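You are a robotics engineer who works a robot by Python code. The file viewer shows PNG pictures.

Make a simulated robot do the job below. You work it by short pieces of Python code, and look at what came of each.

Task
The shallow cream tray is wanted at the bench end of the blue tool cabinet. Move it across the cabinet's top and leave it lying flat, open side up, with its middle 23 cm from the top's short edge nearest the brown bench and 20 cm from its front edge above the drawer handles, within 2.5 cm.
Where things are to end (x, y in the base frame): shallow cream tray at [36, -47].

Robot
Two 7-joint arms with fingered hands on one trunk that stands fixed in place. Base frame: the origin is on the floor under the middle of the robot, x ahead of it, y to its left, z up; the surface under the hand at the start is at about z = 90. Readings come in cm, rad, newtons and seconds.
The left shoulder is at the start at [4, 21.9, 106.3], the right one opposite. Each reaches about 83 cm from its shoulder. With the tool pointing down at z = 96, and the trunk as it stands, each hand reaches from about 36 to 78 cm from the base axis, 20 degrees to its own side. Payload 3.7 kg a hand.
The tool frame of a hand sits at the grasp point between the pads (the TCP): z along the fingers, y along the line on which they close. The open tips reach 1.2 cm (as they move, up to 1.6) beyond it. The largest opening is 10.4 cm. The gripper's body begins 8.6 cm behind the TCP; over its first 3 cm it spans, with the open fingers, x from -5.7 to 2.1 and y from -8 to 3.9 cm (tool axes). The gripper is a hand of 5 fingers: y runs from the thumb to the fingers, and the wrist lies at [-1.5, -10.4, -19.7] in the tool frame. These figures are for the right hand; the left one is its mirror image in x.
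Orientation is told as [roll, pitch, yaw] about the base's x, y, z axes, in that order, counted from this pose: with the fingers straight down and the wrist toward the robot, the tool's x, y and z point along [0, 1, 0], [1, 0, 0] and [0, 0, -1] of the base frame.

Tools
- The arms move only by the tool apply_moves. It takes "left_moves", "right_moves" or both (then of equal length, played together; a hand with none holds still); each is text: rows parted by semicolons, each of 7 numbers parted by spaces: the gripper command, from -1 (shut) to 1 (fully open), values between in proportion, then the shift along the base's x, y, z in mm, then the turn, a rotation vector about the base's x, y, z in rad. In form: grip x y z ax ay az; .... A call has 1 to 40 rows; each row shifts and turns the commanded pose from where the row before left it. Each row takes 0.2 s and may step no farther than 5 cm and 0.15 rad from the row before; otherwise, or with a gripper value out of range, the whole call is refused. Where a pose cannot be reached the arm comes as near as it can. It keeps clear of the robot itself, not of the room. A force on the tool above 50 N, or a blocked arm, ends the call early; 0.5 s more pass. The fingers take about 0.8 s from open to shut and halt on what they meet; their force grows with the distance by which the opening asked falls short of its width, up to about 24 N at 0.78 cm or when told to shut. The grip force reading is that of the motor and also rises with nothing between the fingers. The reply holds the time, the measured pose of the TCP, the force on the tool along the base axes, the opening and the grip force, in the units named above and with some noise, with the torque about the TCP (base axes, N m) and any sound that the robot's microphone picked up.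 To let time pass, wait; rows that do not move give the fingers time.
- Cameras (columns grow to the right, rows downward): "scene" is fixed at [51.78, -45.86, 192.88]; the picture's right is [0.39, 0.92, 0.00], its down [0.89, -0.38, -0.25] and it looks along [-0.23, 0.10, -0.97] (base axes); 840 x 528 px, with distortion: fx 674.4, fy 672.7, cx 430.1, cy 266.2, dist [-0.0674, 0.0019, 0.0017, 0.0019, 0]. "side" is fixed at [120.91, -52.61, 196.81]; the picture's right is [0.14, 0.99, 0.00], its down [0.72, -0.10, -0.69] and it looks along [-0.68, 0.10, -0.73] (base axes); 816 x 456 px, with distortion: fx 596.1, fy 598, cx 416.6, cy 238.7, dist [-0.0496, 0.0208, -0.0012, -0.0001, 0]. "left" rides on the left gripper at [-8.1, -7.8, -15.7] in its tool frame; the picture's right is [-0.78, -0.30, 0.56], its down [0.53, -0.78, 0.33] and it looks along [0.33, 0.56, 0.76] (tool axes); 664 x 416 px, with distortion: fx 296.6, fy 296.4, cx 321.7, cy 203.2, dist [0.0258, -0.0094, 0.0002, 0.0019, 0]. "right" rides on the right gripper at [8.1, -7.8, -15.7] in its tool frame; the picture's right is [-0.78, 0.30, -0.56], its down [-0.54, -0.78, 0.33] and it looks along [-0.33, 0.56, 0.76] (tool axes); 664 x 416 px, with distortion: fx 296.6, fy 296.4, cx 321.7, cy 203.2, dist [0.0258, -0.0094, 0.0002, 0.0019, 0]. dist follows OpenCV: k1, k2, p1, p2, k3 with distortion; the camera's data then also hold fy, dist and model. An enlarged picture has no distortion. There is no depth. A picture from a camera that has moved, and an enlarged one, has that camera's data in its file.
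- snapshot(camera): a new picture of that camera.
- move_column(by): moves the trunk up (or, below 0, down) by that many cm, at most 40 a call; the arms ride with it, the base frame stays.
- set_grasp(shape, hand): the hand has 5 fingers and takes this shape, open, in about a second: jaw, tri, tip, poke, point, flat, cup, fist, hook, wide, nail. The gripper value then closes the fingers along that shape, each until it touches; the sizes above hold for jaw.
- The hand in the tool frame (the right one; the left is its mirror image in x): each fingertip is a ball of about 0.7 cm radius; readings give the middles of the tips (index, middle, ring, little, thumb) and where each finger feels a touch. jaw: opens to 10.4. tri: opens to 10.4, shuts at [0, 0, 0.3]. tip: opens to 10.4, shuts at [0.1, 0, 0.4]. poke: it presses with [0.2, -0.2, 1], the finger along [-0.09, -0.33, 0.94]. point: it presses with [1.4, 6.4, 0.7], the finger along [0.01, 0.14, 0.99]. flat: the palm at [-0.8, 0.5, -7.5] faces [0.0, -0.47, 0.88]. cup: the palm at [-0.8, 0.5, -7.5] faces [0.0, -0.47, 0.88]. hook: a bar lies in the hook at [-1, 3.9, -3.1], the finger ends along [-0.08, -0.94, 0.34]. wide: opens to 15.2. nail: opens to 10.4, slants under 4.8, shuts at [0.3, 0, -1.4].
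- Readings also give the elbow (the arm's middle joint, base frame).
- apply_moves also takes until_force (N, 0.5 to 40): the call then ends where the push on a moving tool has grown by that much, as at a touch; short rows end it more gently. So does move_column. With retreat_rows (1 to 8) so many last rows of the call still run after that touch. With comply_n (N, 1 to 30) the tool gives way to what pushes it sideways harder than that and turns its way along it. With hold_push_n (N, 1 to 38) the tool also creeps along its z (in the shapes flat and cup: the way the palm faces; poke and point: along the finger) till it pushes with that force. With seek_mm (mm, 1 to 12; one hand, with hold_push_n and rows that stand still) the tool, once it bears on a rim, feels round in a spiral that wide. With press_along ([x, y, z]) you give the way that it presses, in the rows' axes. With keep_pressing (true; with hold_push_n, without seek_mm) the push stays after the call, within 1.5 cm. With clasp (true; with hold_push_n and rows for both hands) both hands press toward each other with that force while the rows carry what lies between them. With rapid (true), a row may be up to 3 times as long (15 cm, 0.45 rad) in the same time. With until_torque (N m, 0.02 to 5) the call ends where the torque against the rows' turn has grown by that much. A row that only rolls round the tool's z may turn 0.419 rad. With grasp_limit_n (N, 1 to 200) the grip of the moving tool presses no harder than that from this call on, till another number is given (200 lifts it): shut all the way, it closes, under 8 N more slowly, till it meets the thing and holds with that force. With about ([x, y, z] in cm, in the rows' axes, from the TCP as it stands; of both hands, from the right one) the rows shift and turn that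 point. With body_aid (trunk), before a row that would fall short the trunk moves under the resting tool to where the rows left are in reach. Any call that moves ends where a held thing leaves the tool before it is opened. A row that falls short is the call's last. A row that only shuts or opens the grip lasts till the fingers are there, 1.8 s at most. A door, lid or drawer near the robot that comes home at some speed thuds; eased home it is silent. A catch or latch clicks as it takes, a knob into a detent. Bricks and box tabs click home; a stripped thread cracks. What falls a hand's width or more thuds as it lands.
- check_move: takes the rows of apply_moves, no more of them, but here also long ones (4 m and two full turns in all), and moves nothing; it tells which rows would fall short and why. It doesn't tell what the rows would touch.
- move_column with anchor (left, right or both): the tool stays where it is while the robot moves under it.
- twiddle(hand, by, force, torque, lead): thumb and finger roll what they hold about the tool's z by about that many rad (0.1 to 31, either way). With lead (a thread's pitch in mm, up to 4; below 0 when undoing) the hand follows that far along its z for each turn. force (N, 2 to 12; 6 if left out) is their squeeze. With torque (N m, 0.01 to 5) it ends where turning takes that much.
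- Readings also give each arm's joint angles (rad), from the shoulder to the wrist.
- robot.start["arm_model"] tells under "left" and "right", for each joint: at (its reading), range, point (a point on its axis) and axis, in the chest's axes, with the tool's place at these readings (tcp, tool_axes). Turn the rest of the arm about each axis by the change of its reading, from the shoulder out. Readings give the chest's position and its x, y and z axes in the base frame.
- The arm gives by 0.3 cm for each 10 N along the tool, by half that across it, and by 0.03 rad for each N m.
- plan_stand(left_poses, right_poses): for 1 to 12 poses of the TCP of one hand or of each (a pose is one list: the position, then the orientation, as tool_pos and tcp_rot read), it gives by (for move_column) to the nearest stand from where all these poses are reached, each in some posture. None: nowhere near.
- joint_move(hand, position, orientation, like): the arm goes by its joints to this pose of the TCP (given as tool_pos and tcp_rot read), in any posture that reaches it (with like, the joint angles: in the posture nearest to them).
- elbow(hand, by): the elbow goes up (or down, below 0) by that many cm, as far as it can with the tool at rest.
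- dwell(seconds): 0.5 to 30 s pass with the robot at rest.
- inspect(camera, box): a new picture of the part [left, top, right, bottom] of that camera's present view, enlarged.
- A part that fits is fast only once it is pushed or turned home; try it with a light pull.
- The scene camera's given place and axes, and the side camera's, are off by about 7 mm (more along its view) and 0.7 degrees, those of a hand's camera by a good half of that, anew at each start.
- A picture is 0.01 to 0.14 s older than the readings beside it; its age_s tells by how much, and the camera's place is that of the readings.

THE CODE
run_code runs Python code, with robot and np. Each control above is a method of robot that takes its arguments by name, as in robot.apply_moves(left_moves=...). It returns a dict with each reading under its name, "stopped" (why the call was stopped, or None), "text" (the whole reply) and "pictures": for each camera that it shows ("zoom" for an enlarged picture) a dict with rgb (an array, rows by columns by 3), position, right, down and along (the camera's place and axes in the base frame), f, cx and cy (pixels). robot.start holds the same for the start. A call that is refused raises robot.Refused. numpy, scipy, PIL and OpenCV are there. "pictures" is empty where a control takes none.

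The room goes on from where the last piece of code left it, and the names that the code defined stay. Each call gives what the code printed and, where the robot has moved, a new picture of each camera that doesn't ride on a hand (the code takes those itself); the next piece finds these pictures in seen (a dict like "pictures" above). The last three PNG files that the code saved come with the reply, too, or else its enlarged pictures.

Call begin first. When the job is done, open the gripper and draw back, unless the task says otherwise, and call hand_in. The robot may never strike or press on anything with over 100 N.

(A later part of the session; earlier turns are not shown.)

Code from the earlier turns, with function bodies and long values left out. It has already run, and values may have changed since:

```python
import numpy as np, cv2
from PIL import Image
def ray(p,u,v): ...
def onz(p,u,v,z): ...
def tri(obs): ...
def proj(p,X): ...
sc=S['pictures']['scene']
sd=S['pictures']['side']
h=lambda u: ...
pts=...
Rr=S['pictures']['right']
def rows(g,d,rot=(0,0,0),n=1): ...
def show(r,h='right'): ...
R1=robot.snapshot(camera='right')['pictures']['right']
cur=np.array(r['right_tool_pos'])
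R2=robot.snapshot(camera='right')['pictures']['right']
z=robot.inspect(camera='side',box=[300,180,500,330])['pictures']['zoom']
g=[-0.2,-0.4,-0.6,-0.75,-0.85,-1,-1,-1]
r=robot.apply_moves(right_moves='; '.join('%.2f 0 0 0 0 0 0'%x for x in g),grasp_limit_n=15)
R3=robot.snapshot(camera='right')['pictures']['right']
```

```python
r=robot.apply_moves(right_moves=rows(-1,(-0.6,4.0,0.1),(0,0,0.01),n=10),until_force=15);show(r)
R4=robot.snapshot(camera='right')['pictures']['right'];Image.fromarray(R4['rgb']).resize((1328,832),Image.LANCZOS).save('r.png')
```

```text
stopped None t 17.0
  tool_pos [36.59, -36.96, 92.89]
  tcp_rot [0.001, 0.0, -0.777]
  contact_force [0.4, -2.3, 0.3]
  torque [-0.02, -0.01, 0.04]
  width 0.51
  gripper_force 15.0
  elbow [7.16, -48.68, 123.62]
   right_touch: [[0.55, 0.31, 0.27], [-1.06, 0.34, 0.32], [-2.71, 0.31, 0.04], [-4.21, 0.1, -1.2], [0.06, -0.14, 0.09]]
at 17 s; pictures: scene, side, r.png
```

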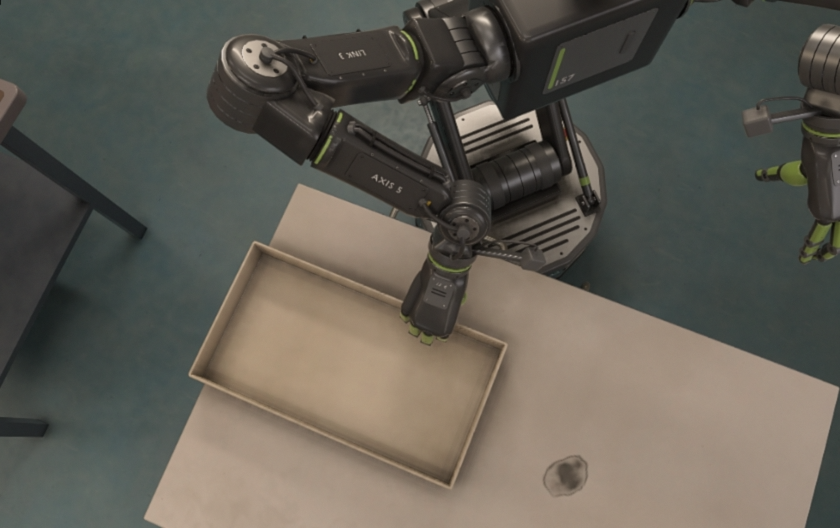

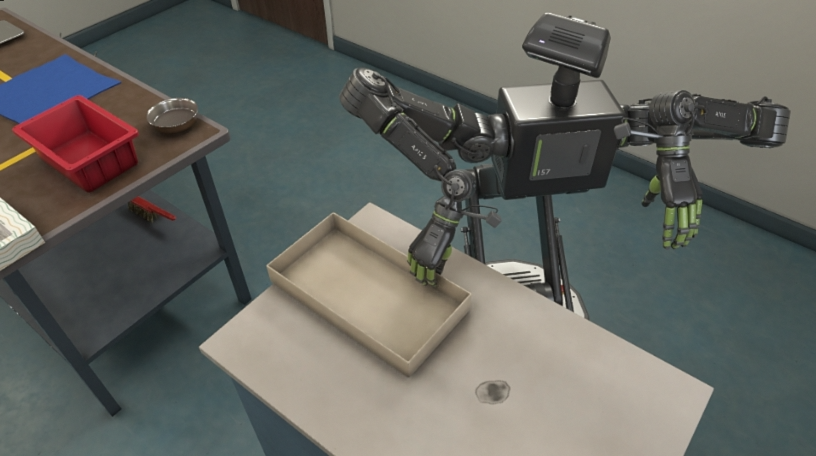

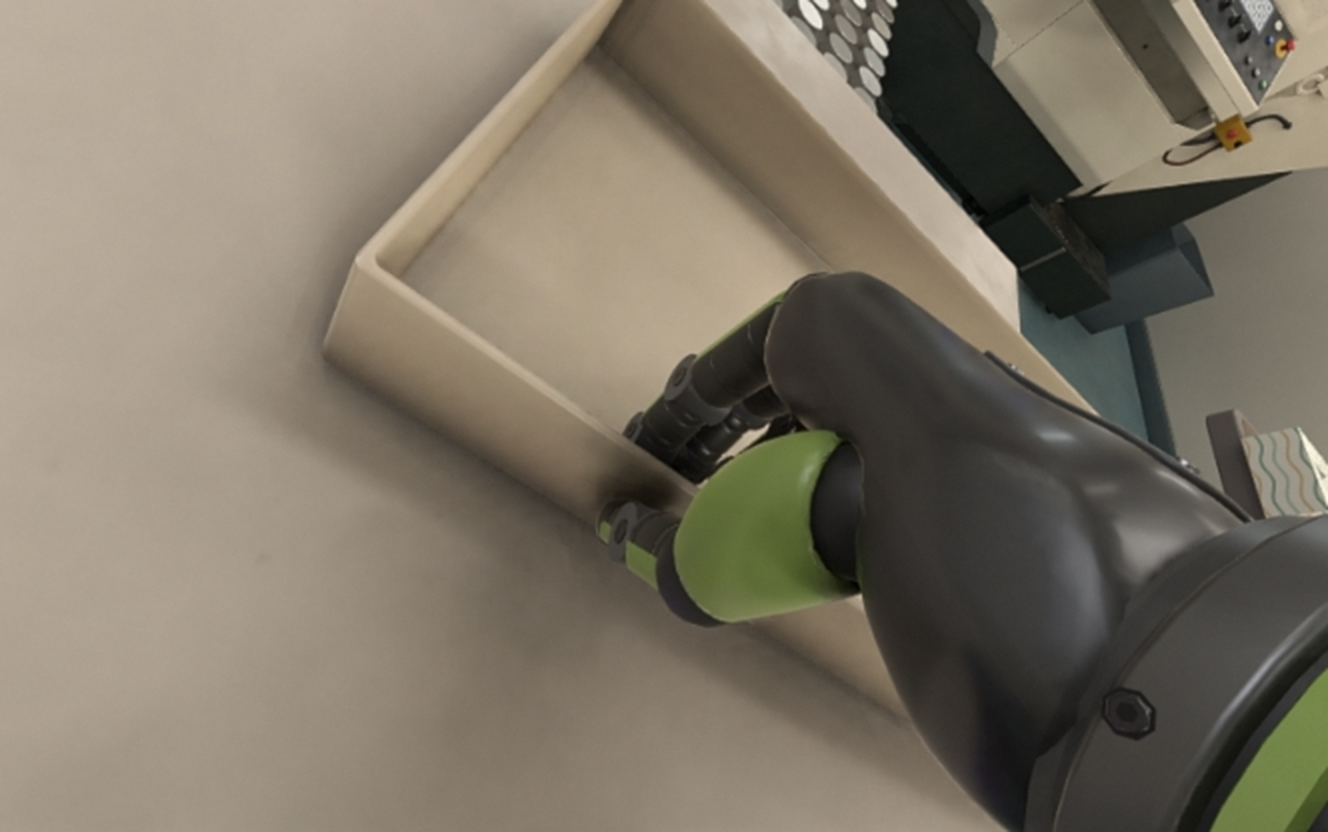

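```python
r=robot.apply_moves(right_moves=rows(-1,(-0.8,5.2,0.0),(0,0,0.01),n=12),until_force=15);show(r)
A=robot.snapshot(camera='scene')['pictures']['scene'];Image.fromarray(A['rgb']).resize((1680,1056),Image.LANCZOS).save('scene2.png')
B=robot.snapshot(camera='side')['pictures']['side'];Image.fromarray(B['rgb']).resize((1632,912),Image.LANCZOS).save('side2.png')
```

```text
stopped None t 20.1
  tool_pos [35.77, -32.02, 92.97]
  tcp_rot [0.001, 0.005, -0.765]
  contact_force [0.5, -2.0, -0.6]
  torque [0.01, -0.03, -0.04]
  width 0.43
  gripper_force 15.1
  elbow [10.23, -45.9, 126.48]
   right_touch: [[0.7, 0.36, 0.42], [-1.05, 0.26, 0.33], -, [-4.22, 0.01, -1.19], [0.1, -0.06, 0.27]]
at 20 s; pictures: scene, side, scene2.png, side2.png
```

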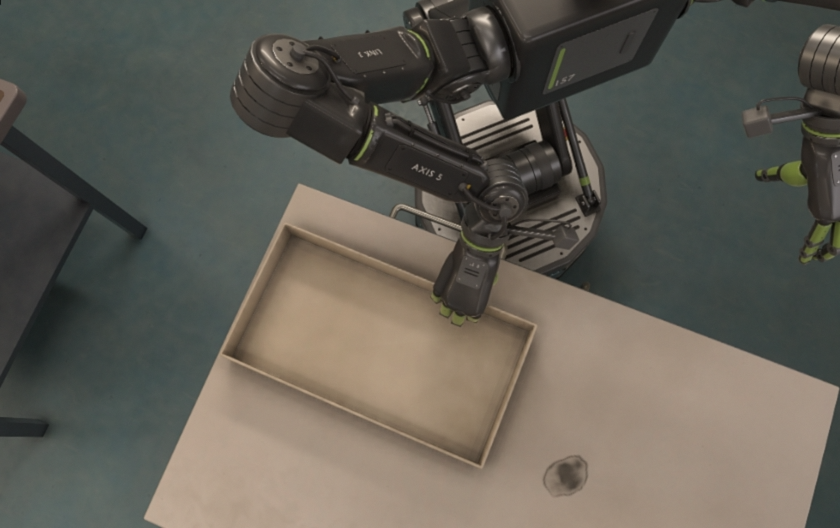

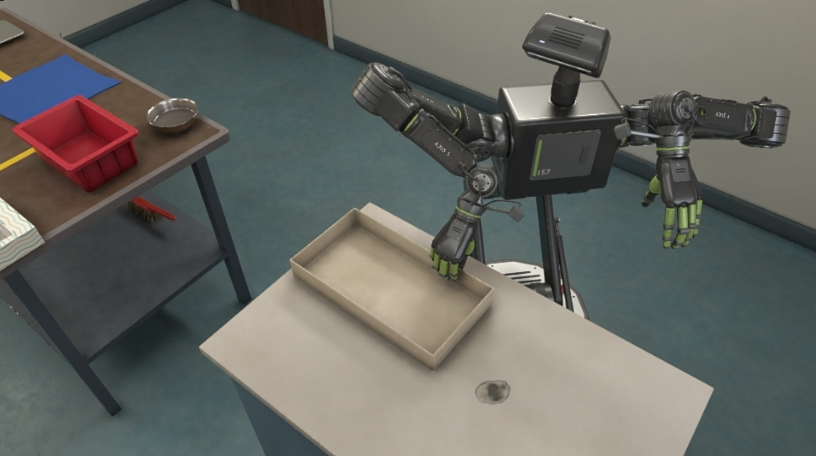

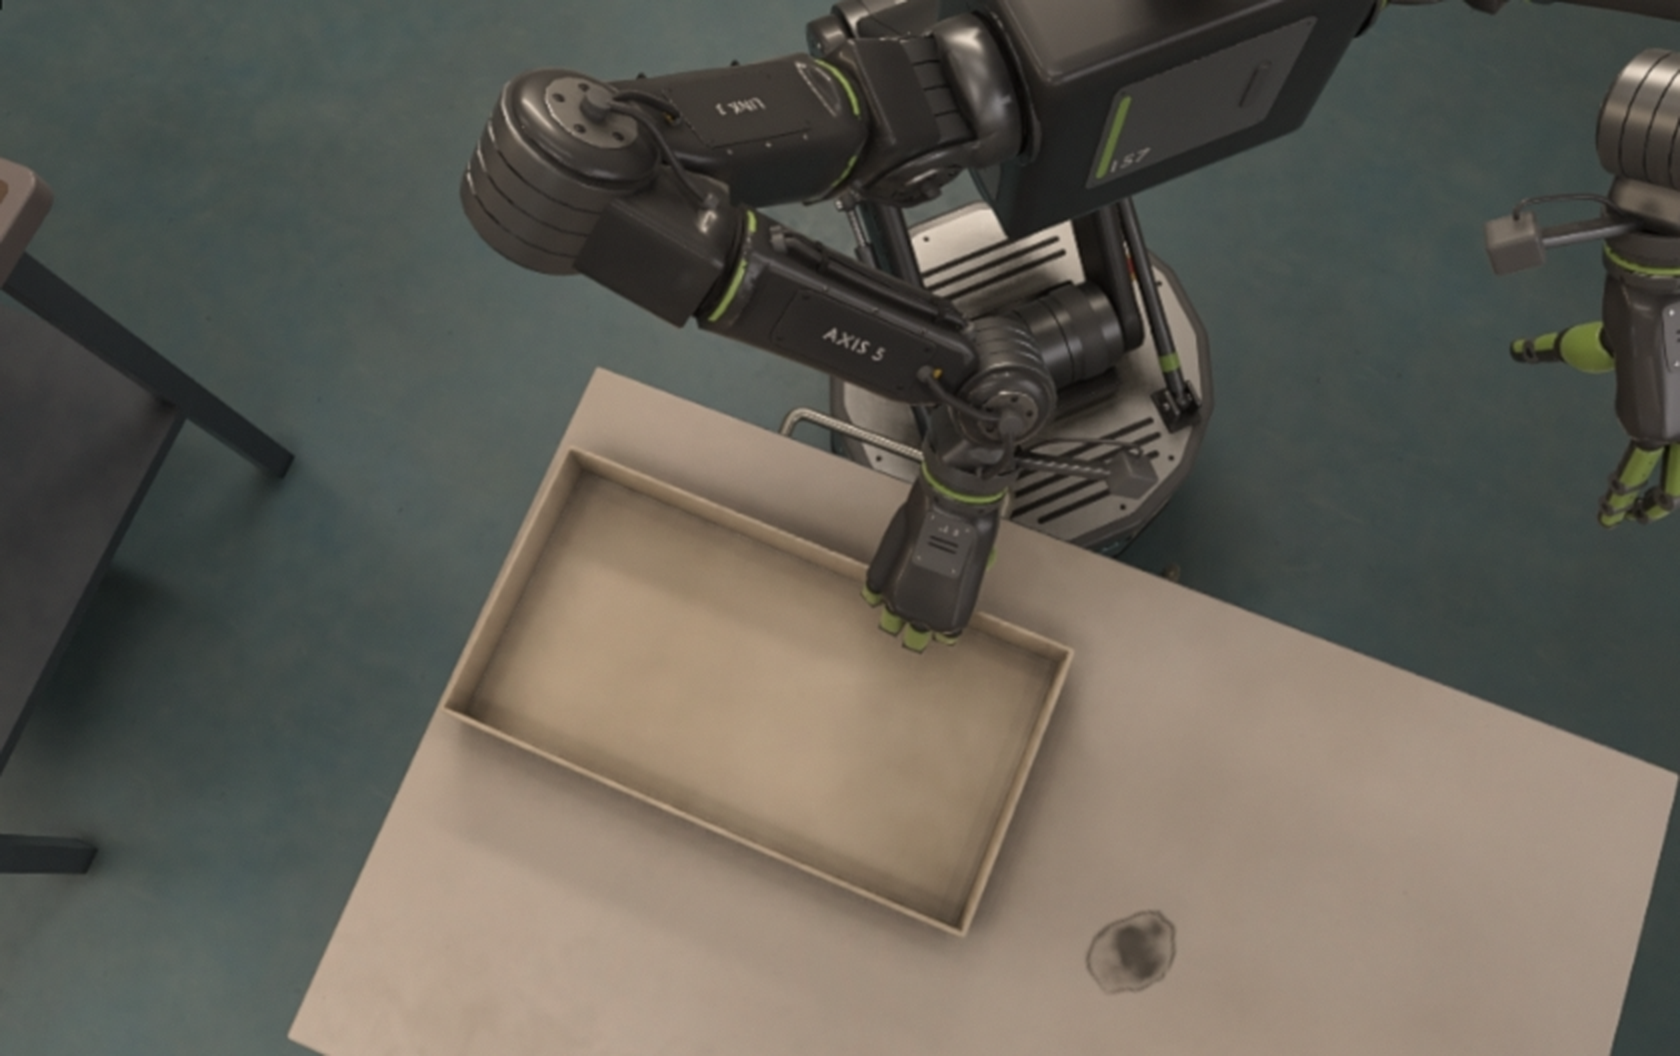

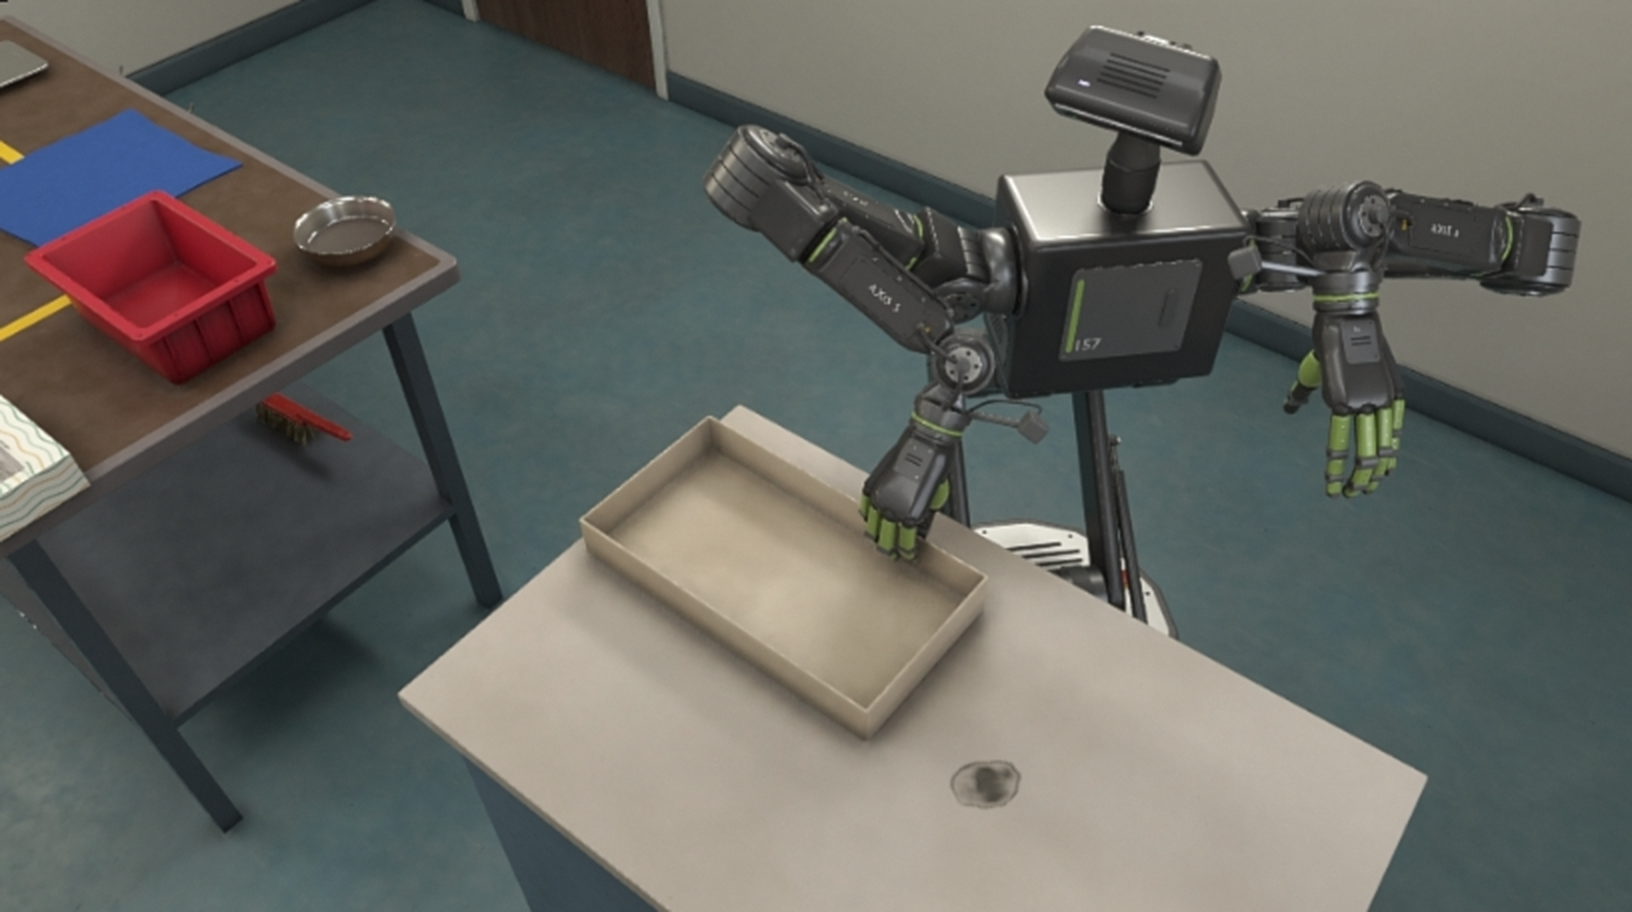

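```python
def measure(tp):
    for name,cam,i in [('scene',sc,0),('side',sd,1),('both',None,None)]:
        if cam is None:
            f=lambda ab,z:tri([(sc,h(ab[0][0]),h(ab[0][1])),(sd,h(ab[1][0]),h(ab[1][1]))])[0]
        else:
            f=lambda ab,z:onz(cam,h(ab[i][0]),h(ab[i][1]),z)
        FR,BR,FL=[f(pts[k],90) for k in ['topFR','topBR','topFL']]
        C=np.array([f(t,95.7) for t in tp]);c=C.mean(0)
        u=(FL-FR)/np.linalg.norm(FL-FR);v=(BR-FR)/np.linalg.norm(BR-FR)
        n=np.cross(v,u);n/=np.linalg.norm(n)
        d=c-FR;d-=n*(d@n)
        print(name,'centre',c,'from short edge %.1f, from front %.1f'%(np.linalg.norm(np.cross(d,v)),np.linalg.norm(np.cross(d,u))),'rim heights',(C-FR)@n)
measure([((572,448),(711,417)),((444,710),(580,520)),((965,936),(868,711)),((1074,650),(987,577))])
```

```text
scene centre [ 36.31 -47.26  95.7 ] from short edge 22.9, from front 19.6 rim heights [5.7 5.7 5.7 5.7]
side centre [ 35.79 -46.33  95.7 ] from short edge 22.8, from front 19.6 rim heights [5.7 5.7 5.7 5.7]
both centre [ 36.56 -46.74  96.67] from short edge 22.4, from front 19.5 rim heights [5.58 5.84 5.98 5.45]
at 20 s; pictures: none, as the robot has not moved
```

```python
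r=robot.apply_moves(right_moves=rows(-1,(0.35,-0.05,0),n=3));show(r)
g=[-0.9,-0.8,-0.65,-0.5,-0.3,-0.1,0,0,0]
r=robot.apply_moves(right_moves='; '.join('%.2f 0 0 0 0 0 0'%x for x in g));show(r)
if r['right_width']>4:
    r=robot.apply_moves(right_moves=rows(0,(0,0,8),n=10),until_force=5);show(r)
```

```text
stopped None t 21.4
  tool_pos [36.16, -31.95, 92.96]
  tcp_rot [0.001, 0.003, -0.767]
  contact_force [-0.1, 0.6, 0.4]
  torque [0.0, -0.02, 0.03]
  width 0.46
  gripper_force 14.7
  elbow [10.69, -45.68, 126.5]
   right_touch: [[0.74, 0.25, 0.34], [-1.07, 0.26, 0.17], [-2.7, 0.14, 0.0], [-4.19, 0.09, -1.17], [0.07, -0.17, 0.25]]
stopped None t 25.2
  tool_pos [36.29, -32.23, 93.14]
  tcp_rot [-0.001, 0.003, -0.767]
  contact_force [-0.4, -0.5, 0.4]
  torque [0.0, -0.02, 0.0]
  width 5.06
  gripper_force 0.0
  elbow [10.73, -45.7, 126.27]
stopped None t 29.4
  tool_pos [36.27, -32.0, 100.86]
  tcp_rot [-0.001, 0.003, -0.767]
  contact_force [-0.1, -0.4, 0.1]
  torque [0.0, 0.01, 0.01]
  width 5.06
  gripper_force 0.0
  elbow [6.79, -45.06, 127.75]
at 29 s; pictures: scene, side
```

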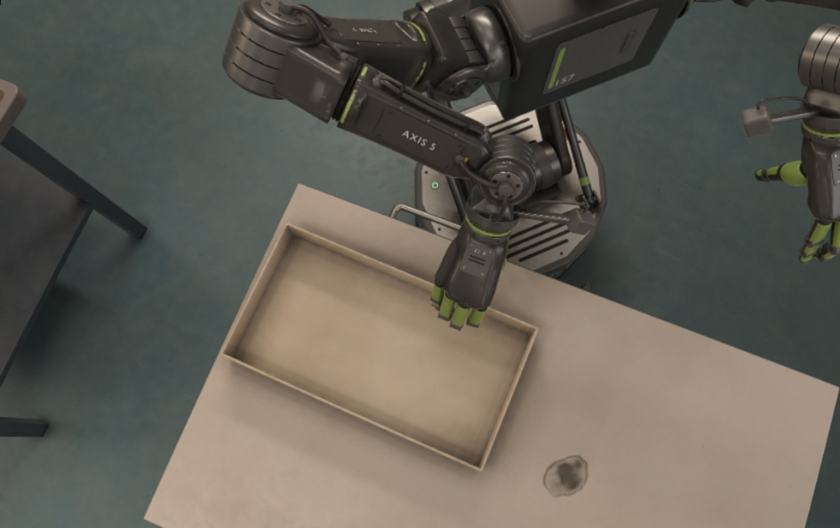

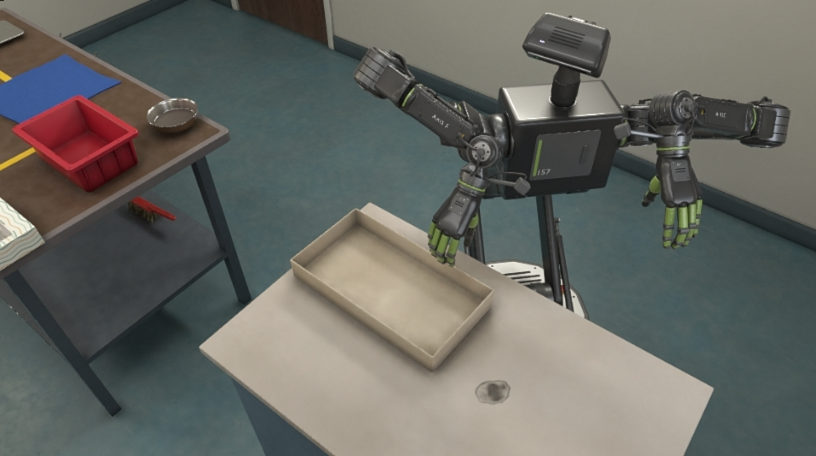

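```python
print(robot.check_move(right_moves='1 -20 10 130 0 0 0.4')['text'])
r=robot.apply_moves(right_moves=rows(1,(-2,1,13),(0,0,0.4),n=10));show(r)
A=robot.snapshot(camera='scene')['pictures']['scene'];Image.fromarray(A['rgb']).resize((1680,1056),Image.LANCZOS).save('scene2.png')
B=robot.snapshot(camera='side')['pictures']['side'];Image.fromarray(B['rgb']).resize((1632,912),Image.LANCZOS).save('side2.png')
```

```text
every row is in reach
right fingertips at the last pose, as now bent (base frame): [[37.5, -31.6, 113.7], [36.8, -33.2, 113.7], [36.2, -34.8, 114.1], [36.0, -36.2, 115.3], [31.0, -29.8, 113.8]]
stopped None t 31.8
  tool_pos [33.91, -31.06, 114.1]
  tcp_rot [0.002, 0.003, -0.37]
  contact_force [1.0, 0.2, 0.3]
  torque [0.0, 0.04, -0.03]
  width 10.3
  gripper_force 0.0
  elbow [1.9, -46.67, 126.21]
at 32 s; pictures: scene, side, scene2.png, side2.png
```

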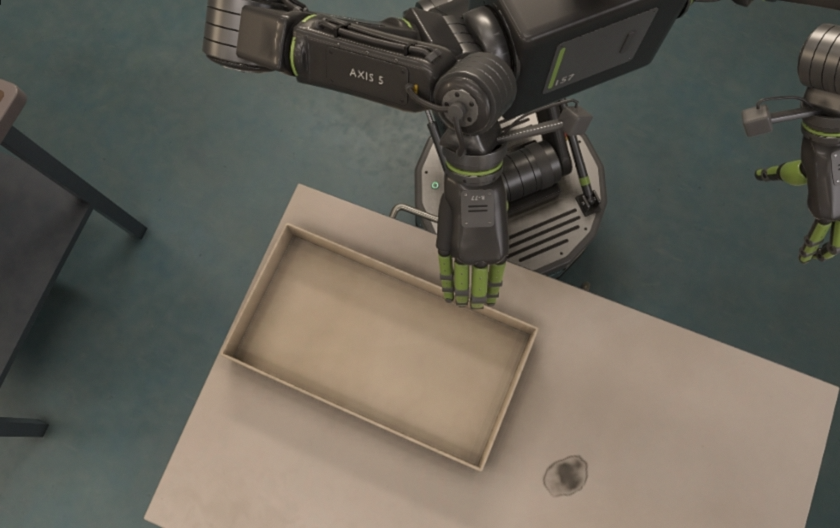

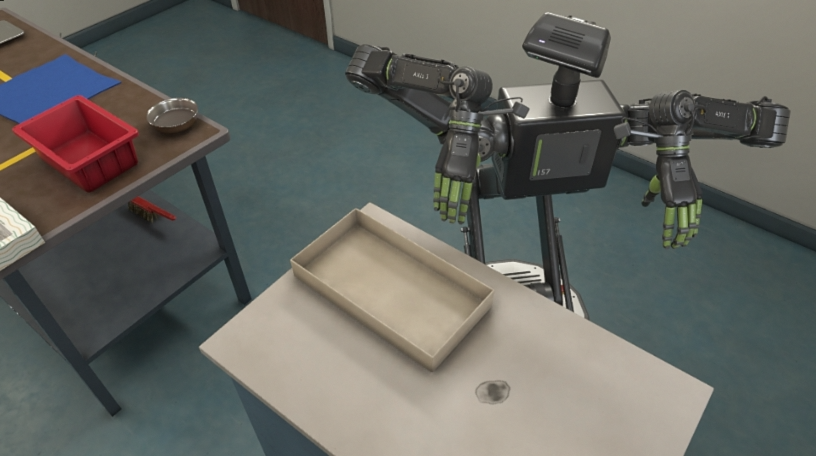

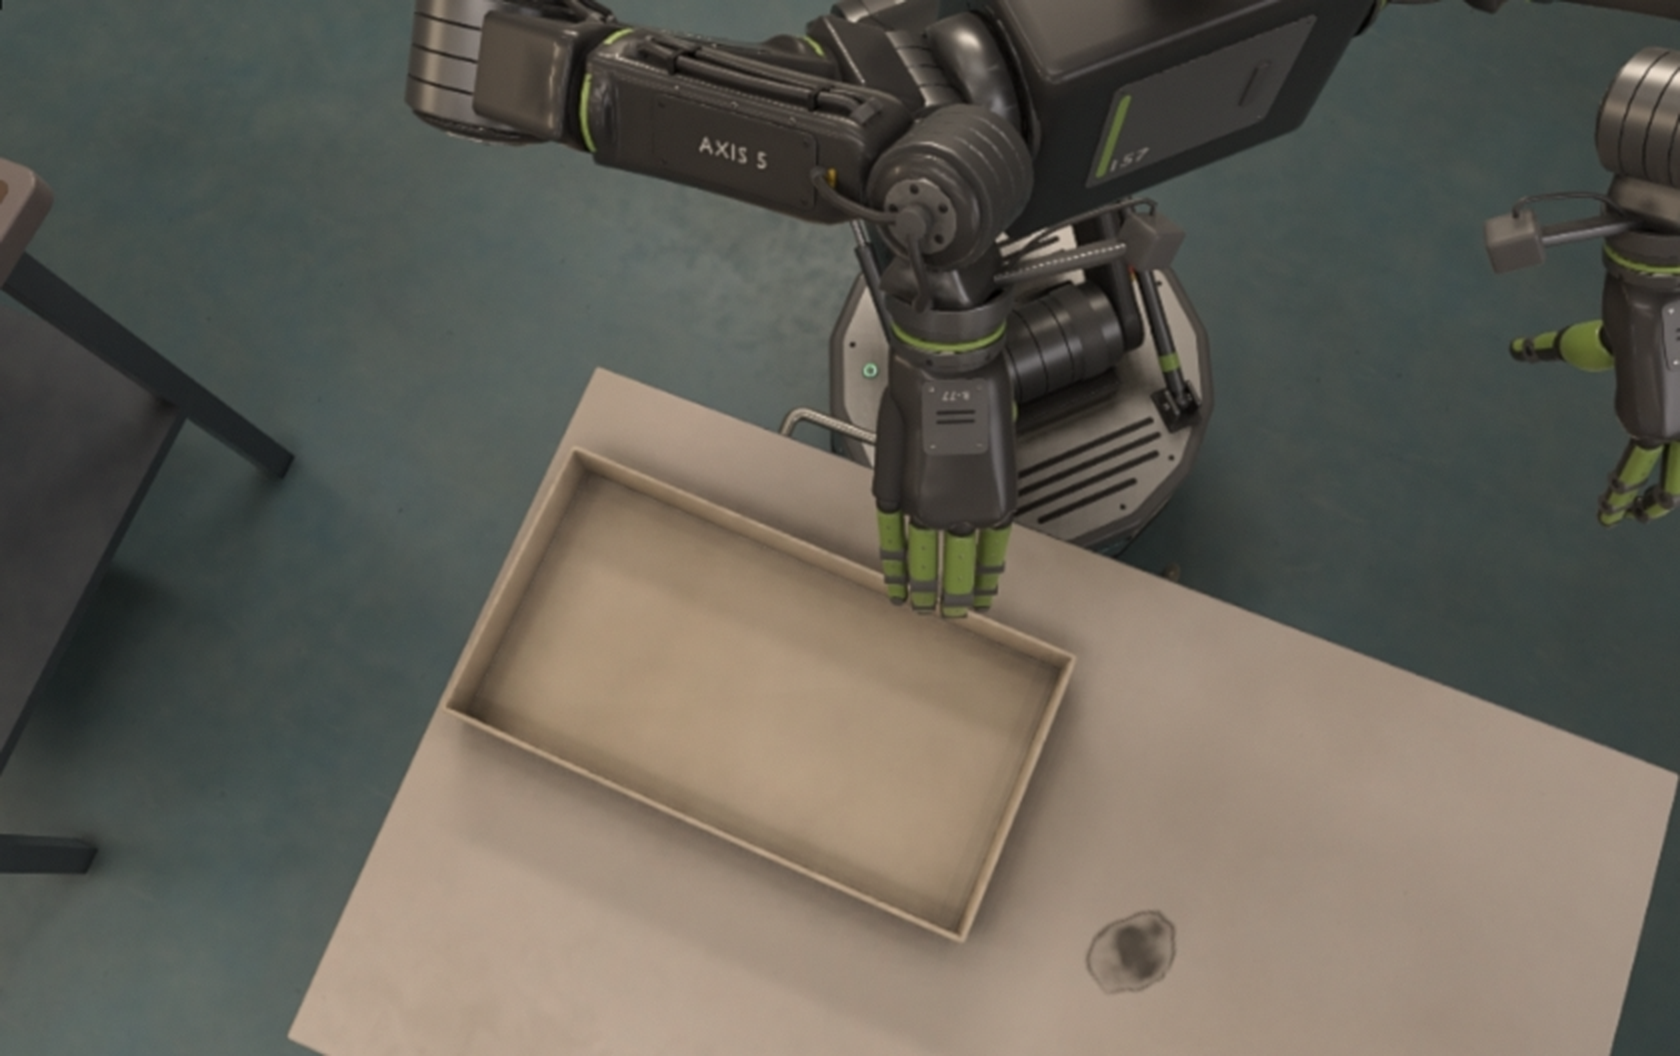

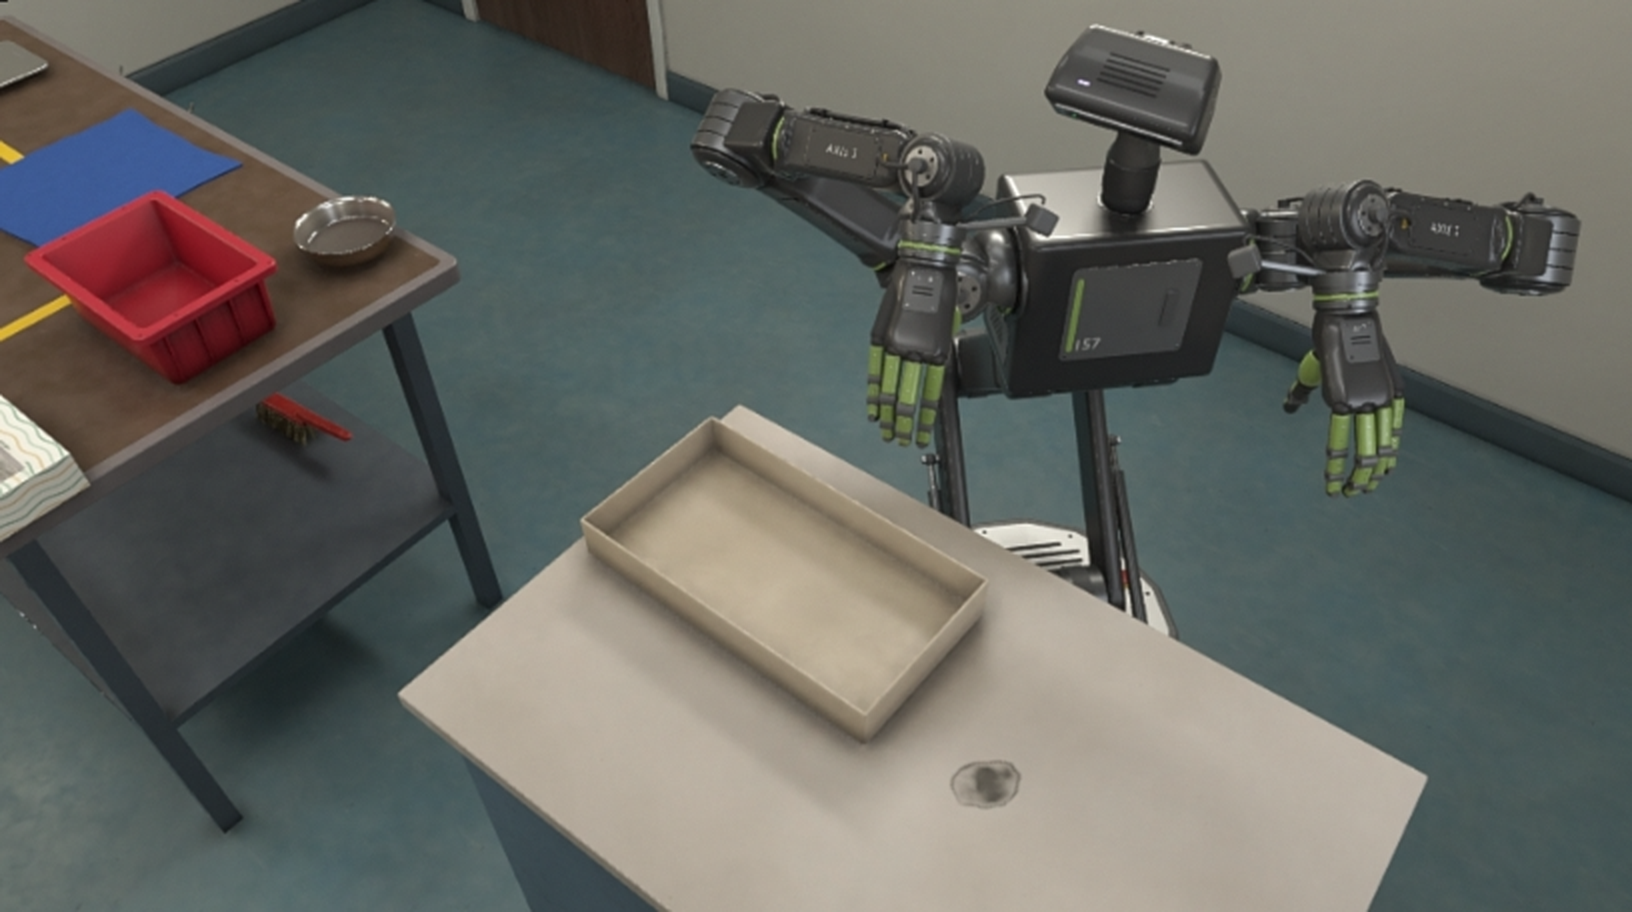

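```python
measure([((575,448),(713,418)),((445,709),(581,520)),((963,941),(867,714)),((1076,657),(988,580))])
```

```text
scene centre [ 36.52 -47.27  95.7 ] from short edge 23.0, from front 19.7 rim heights [5.7 5.7 5.7 5.7]
side centre [ 36.03 -46.28  95.7 ] from short edge 23.0, from front 19.7 rim heights [5.7 5.7 5.7 5.7]
both centre [ 36.76 -46.73  96.62] from short edge 22.5, from front 19.6 rim heights [5.42 5.77 5.89 5.61]
at 32 s; pictures: none, as the robot has not moved
```

Request:
hand_in()

```text
Handed in.
```

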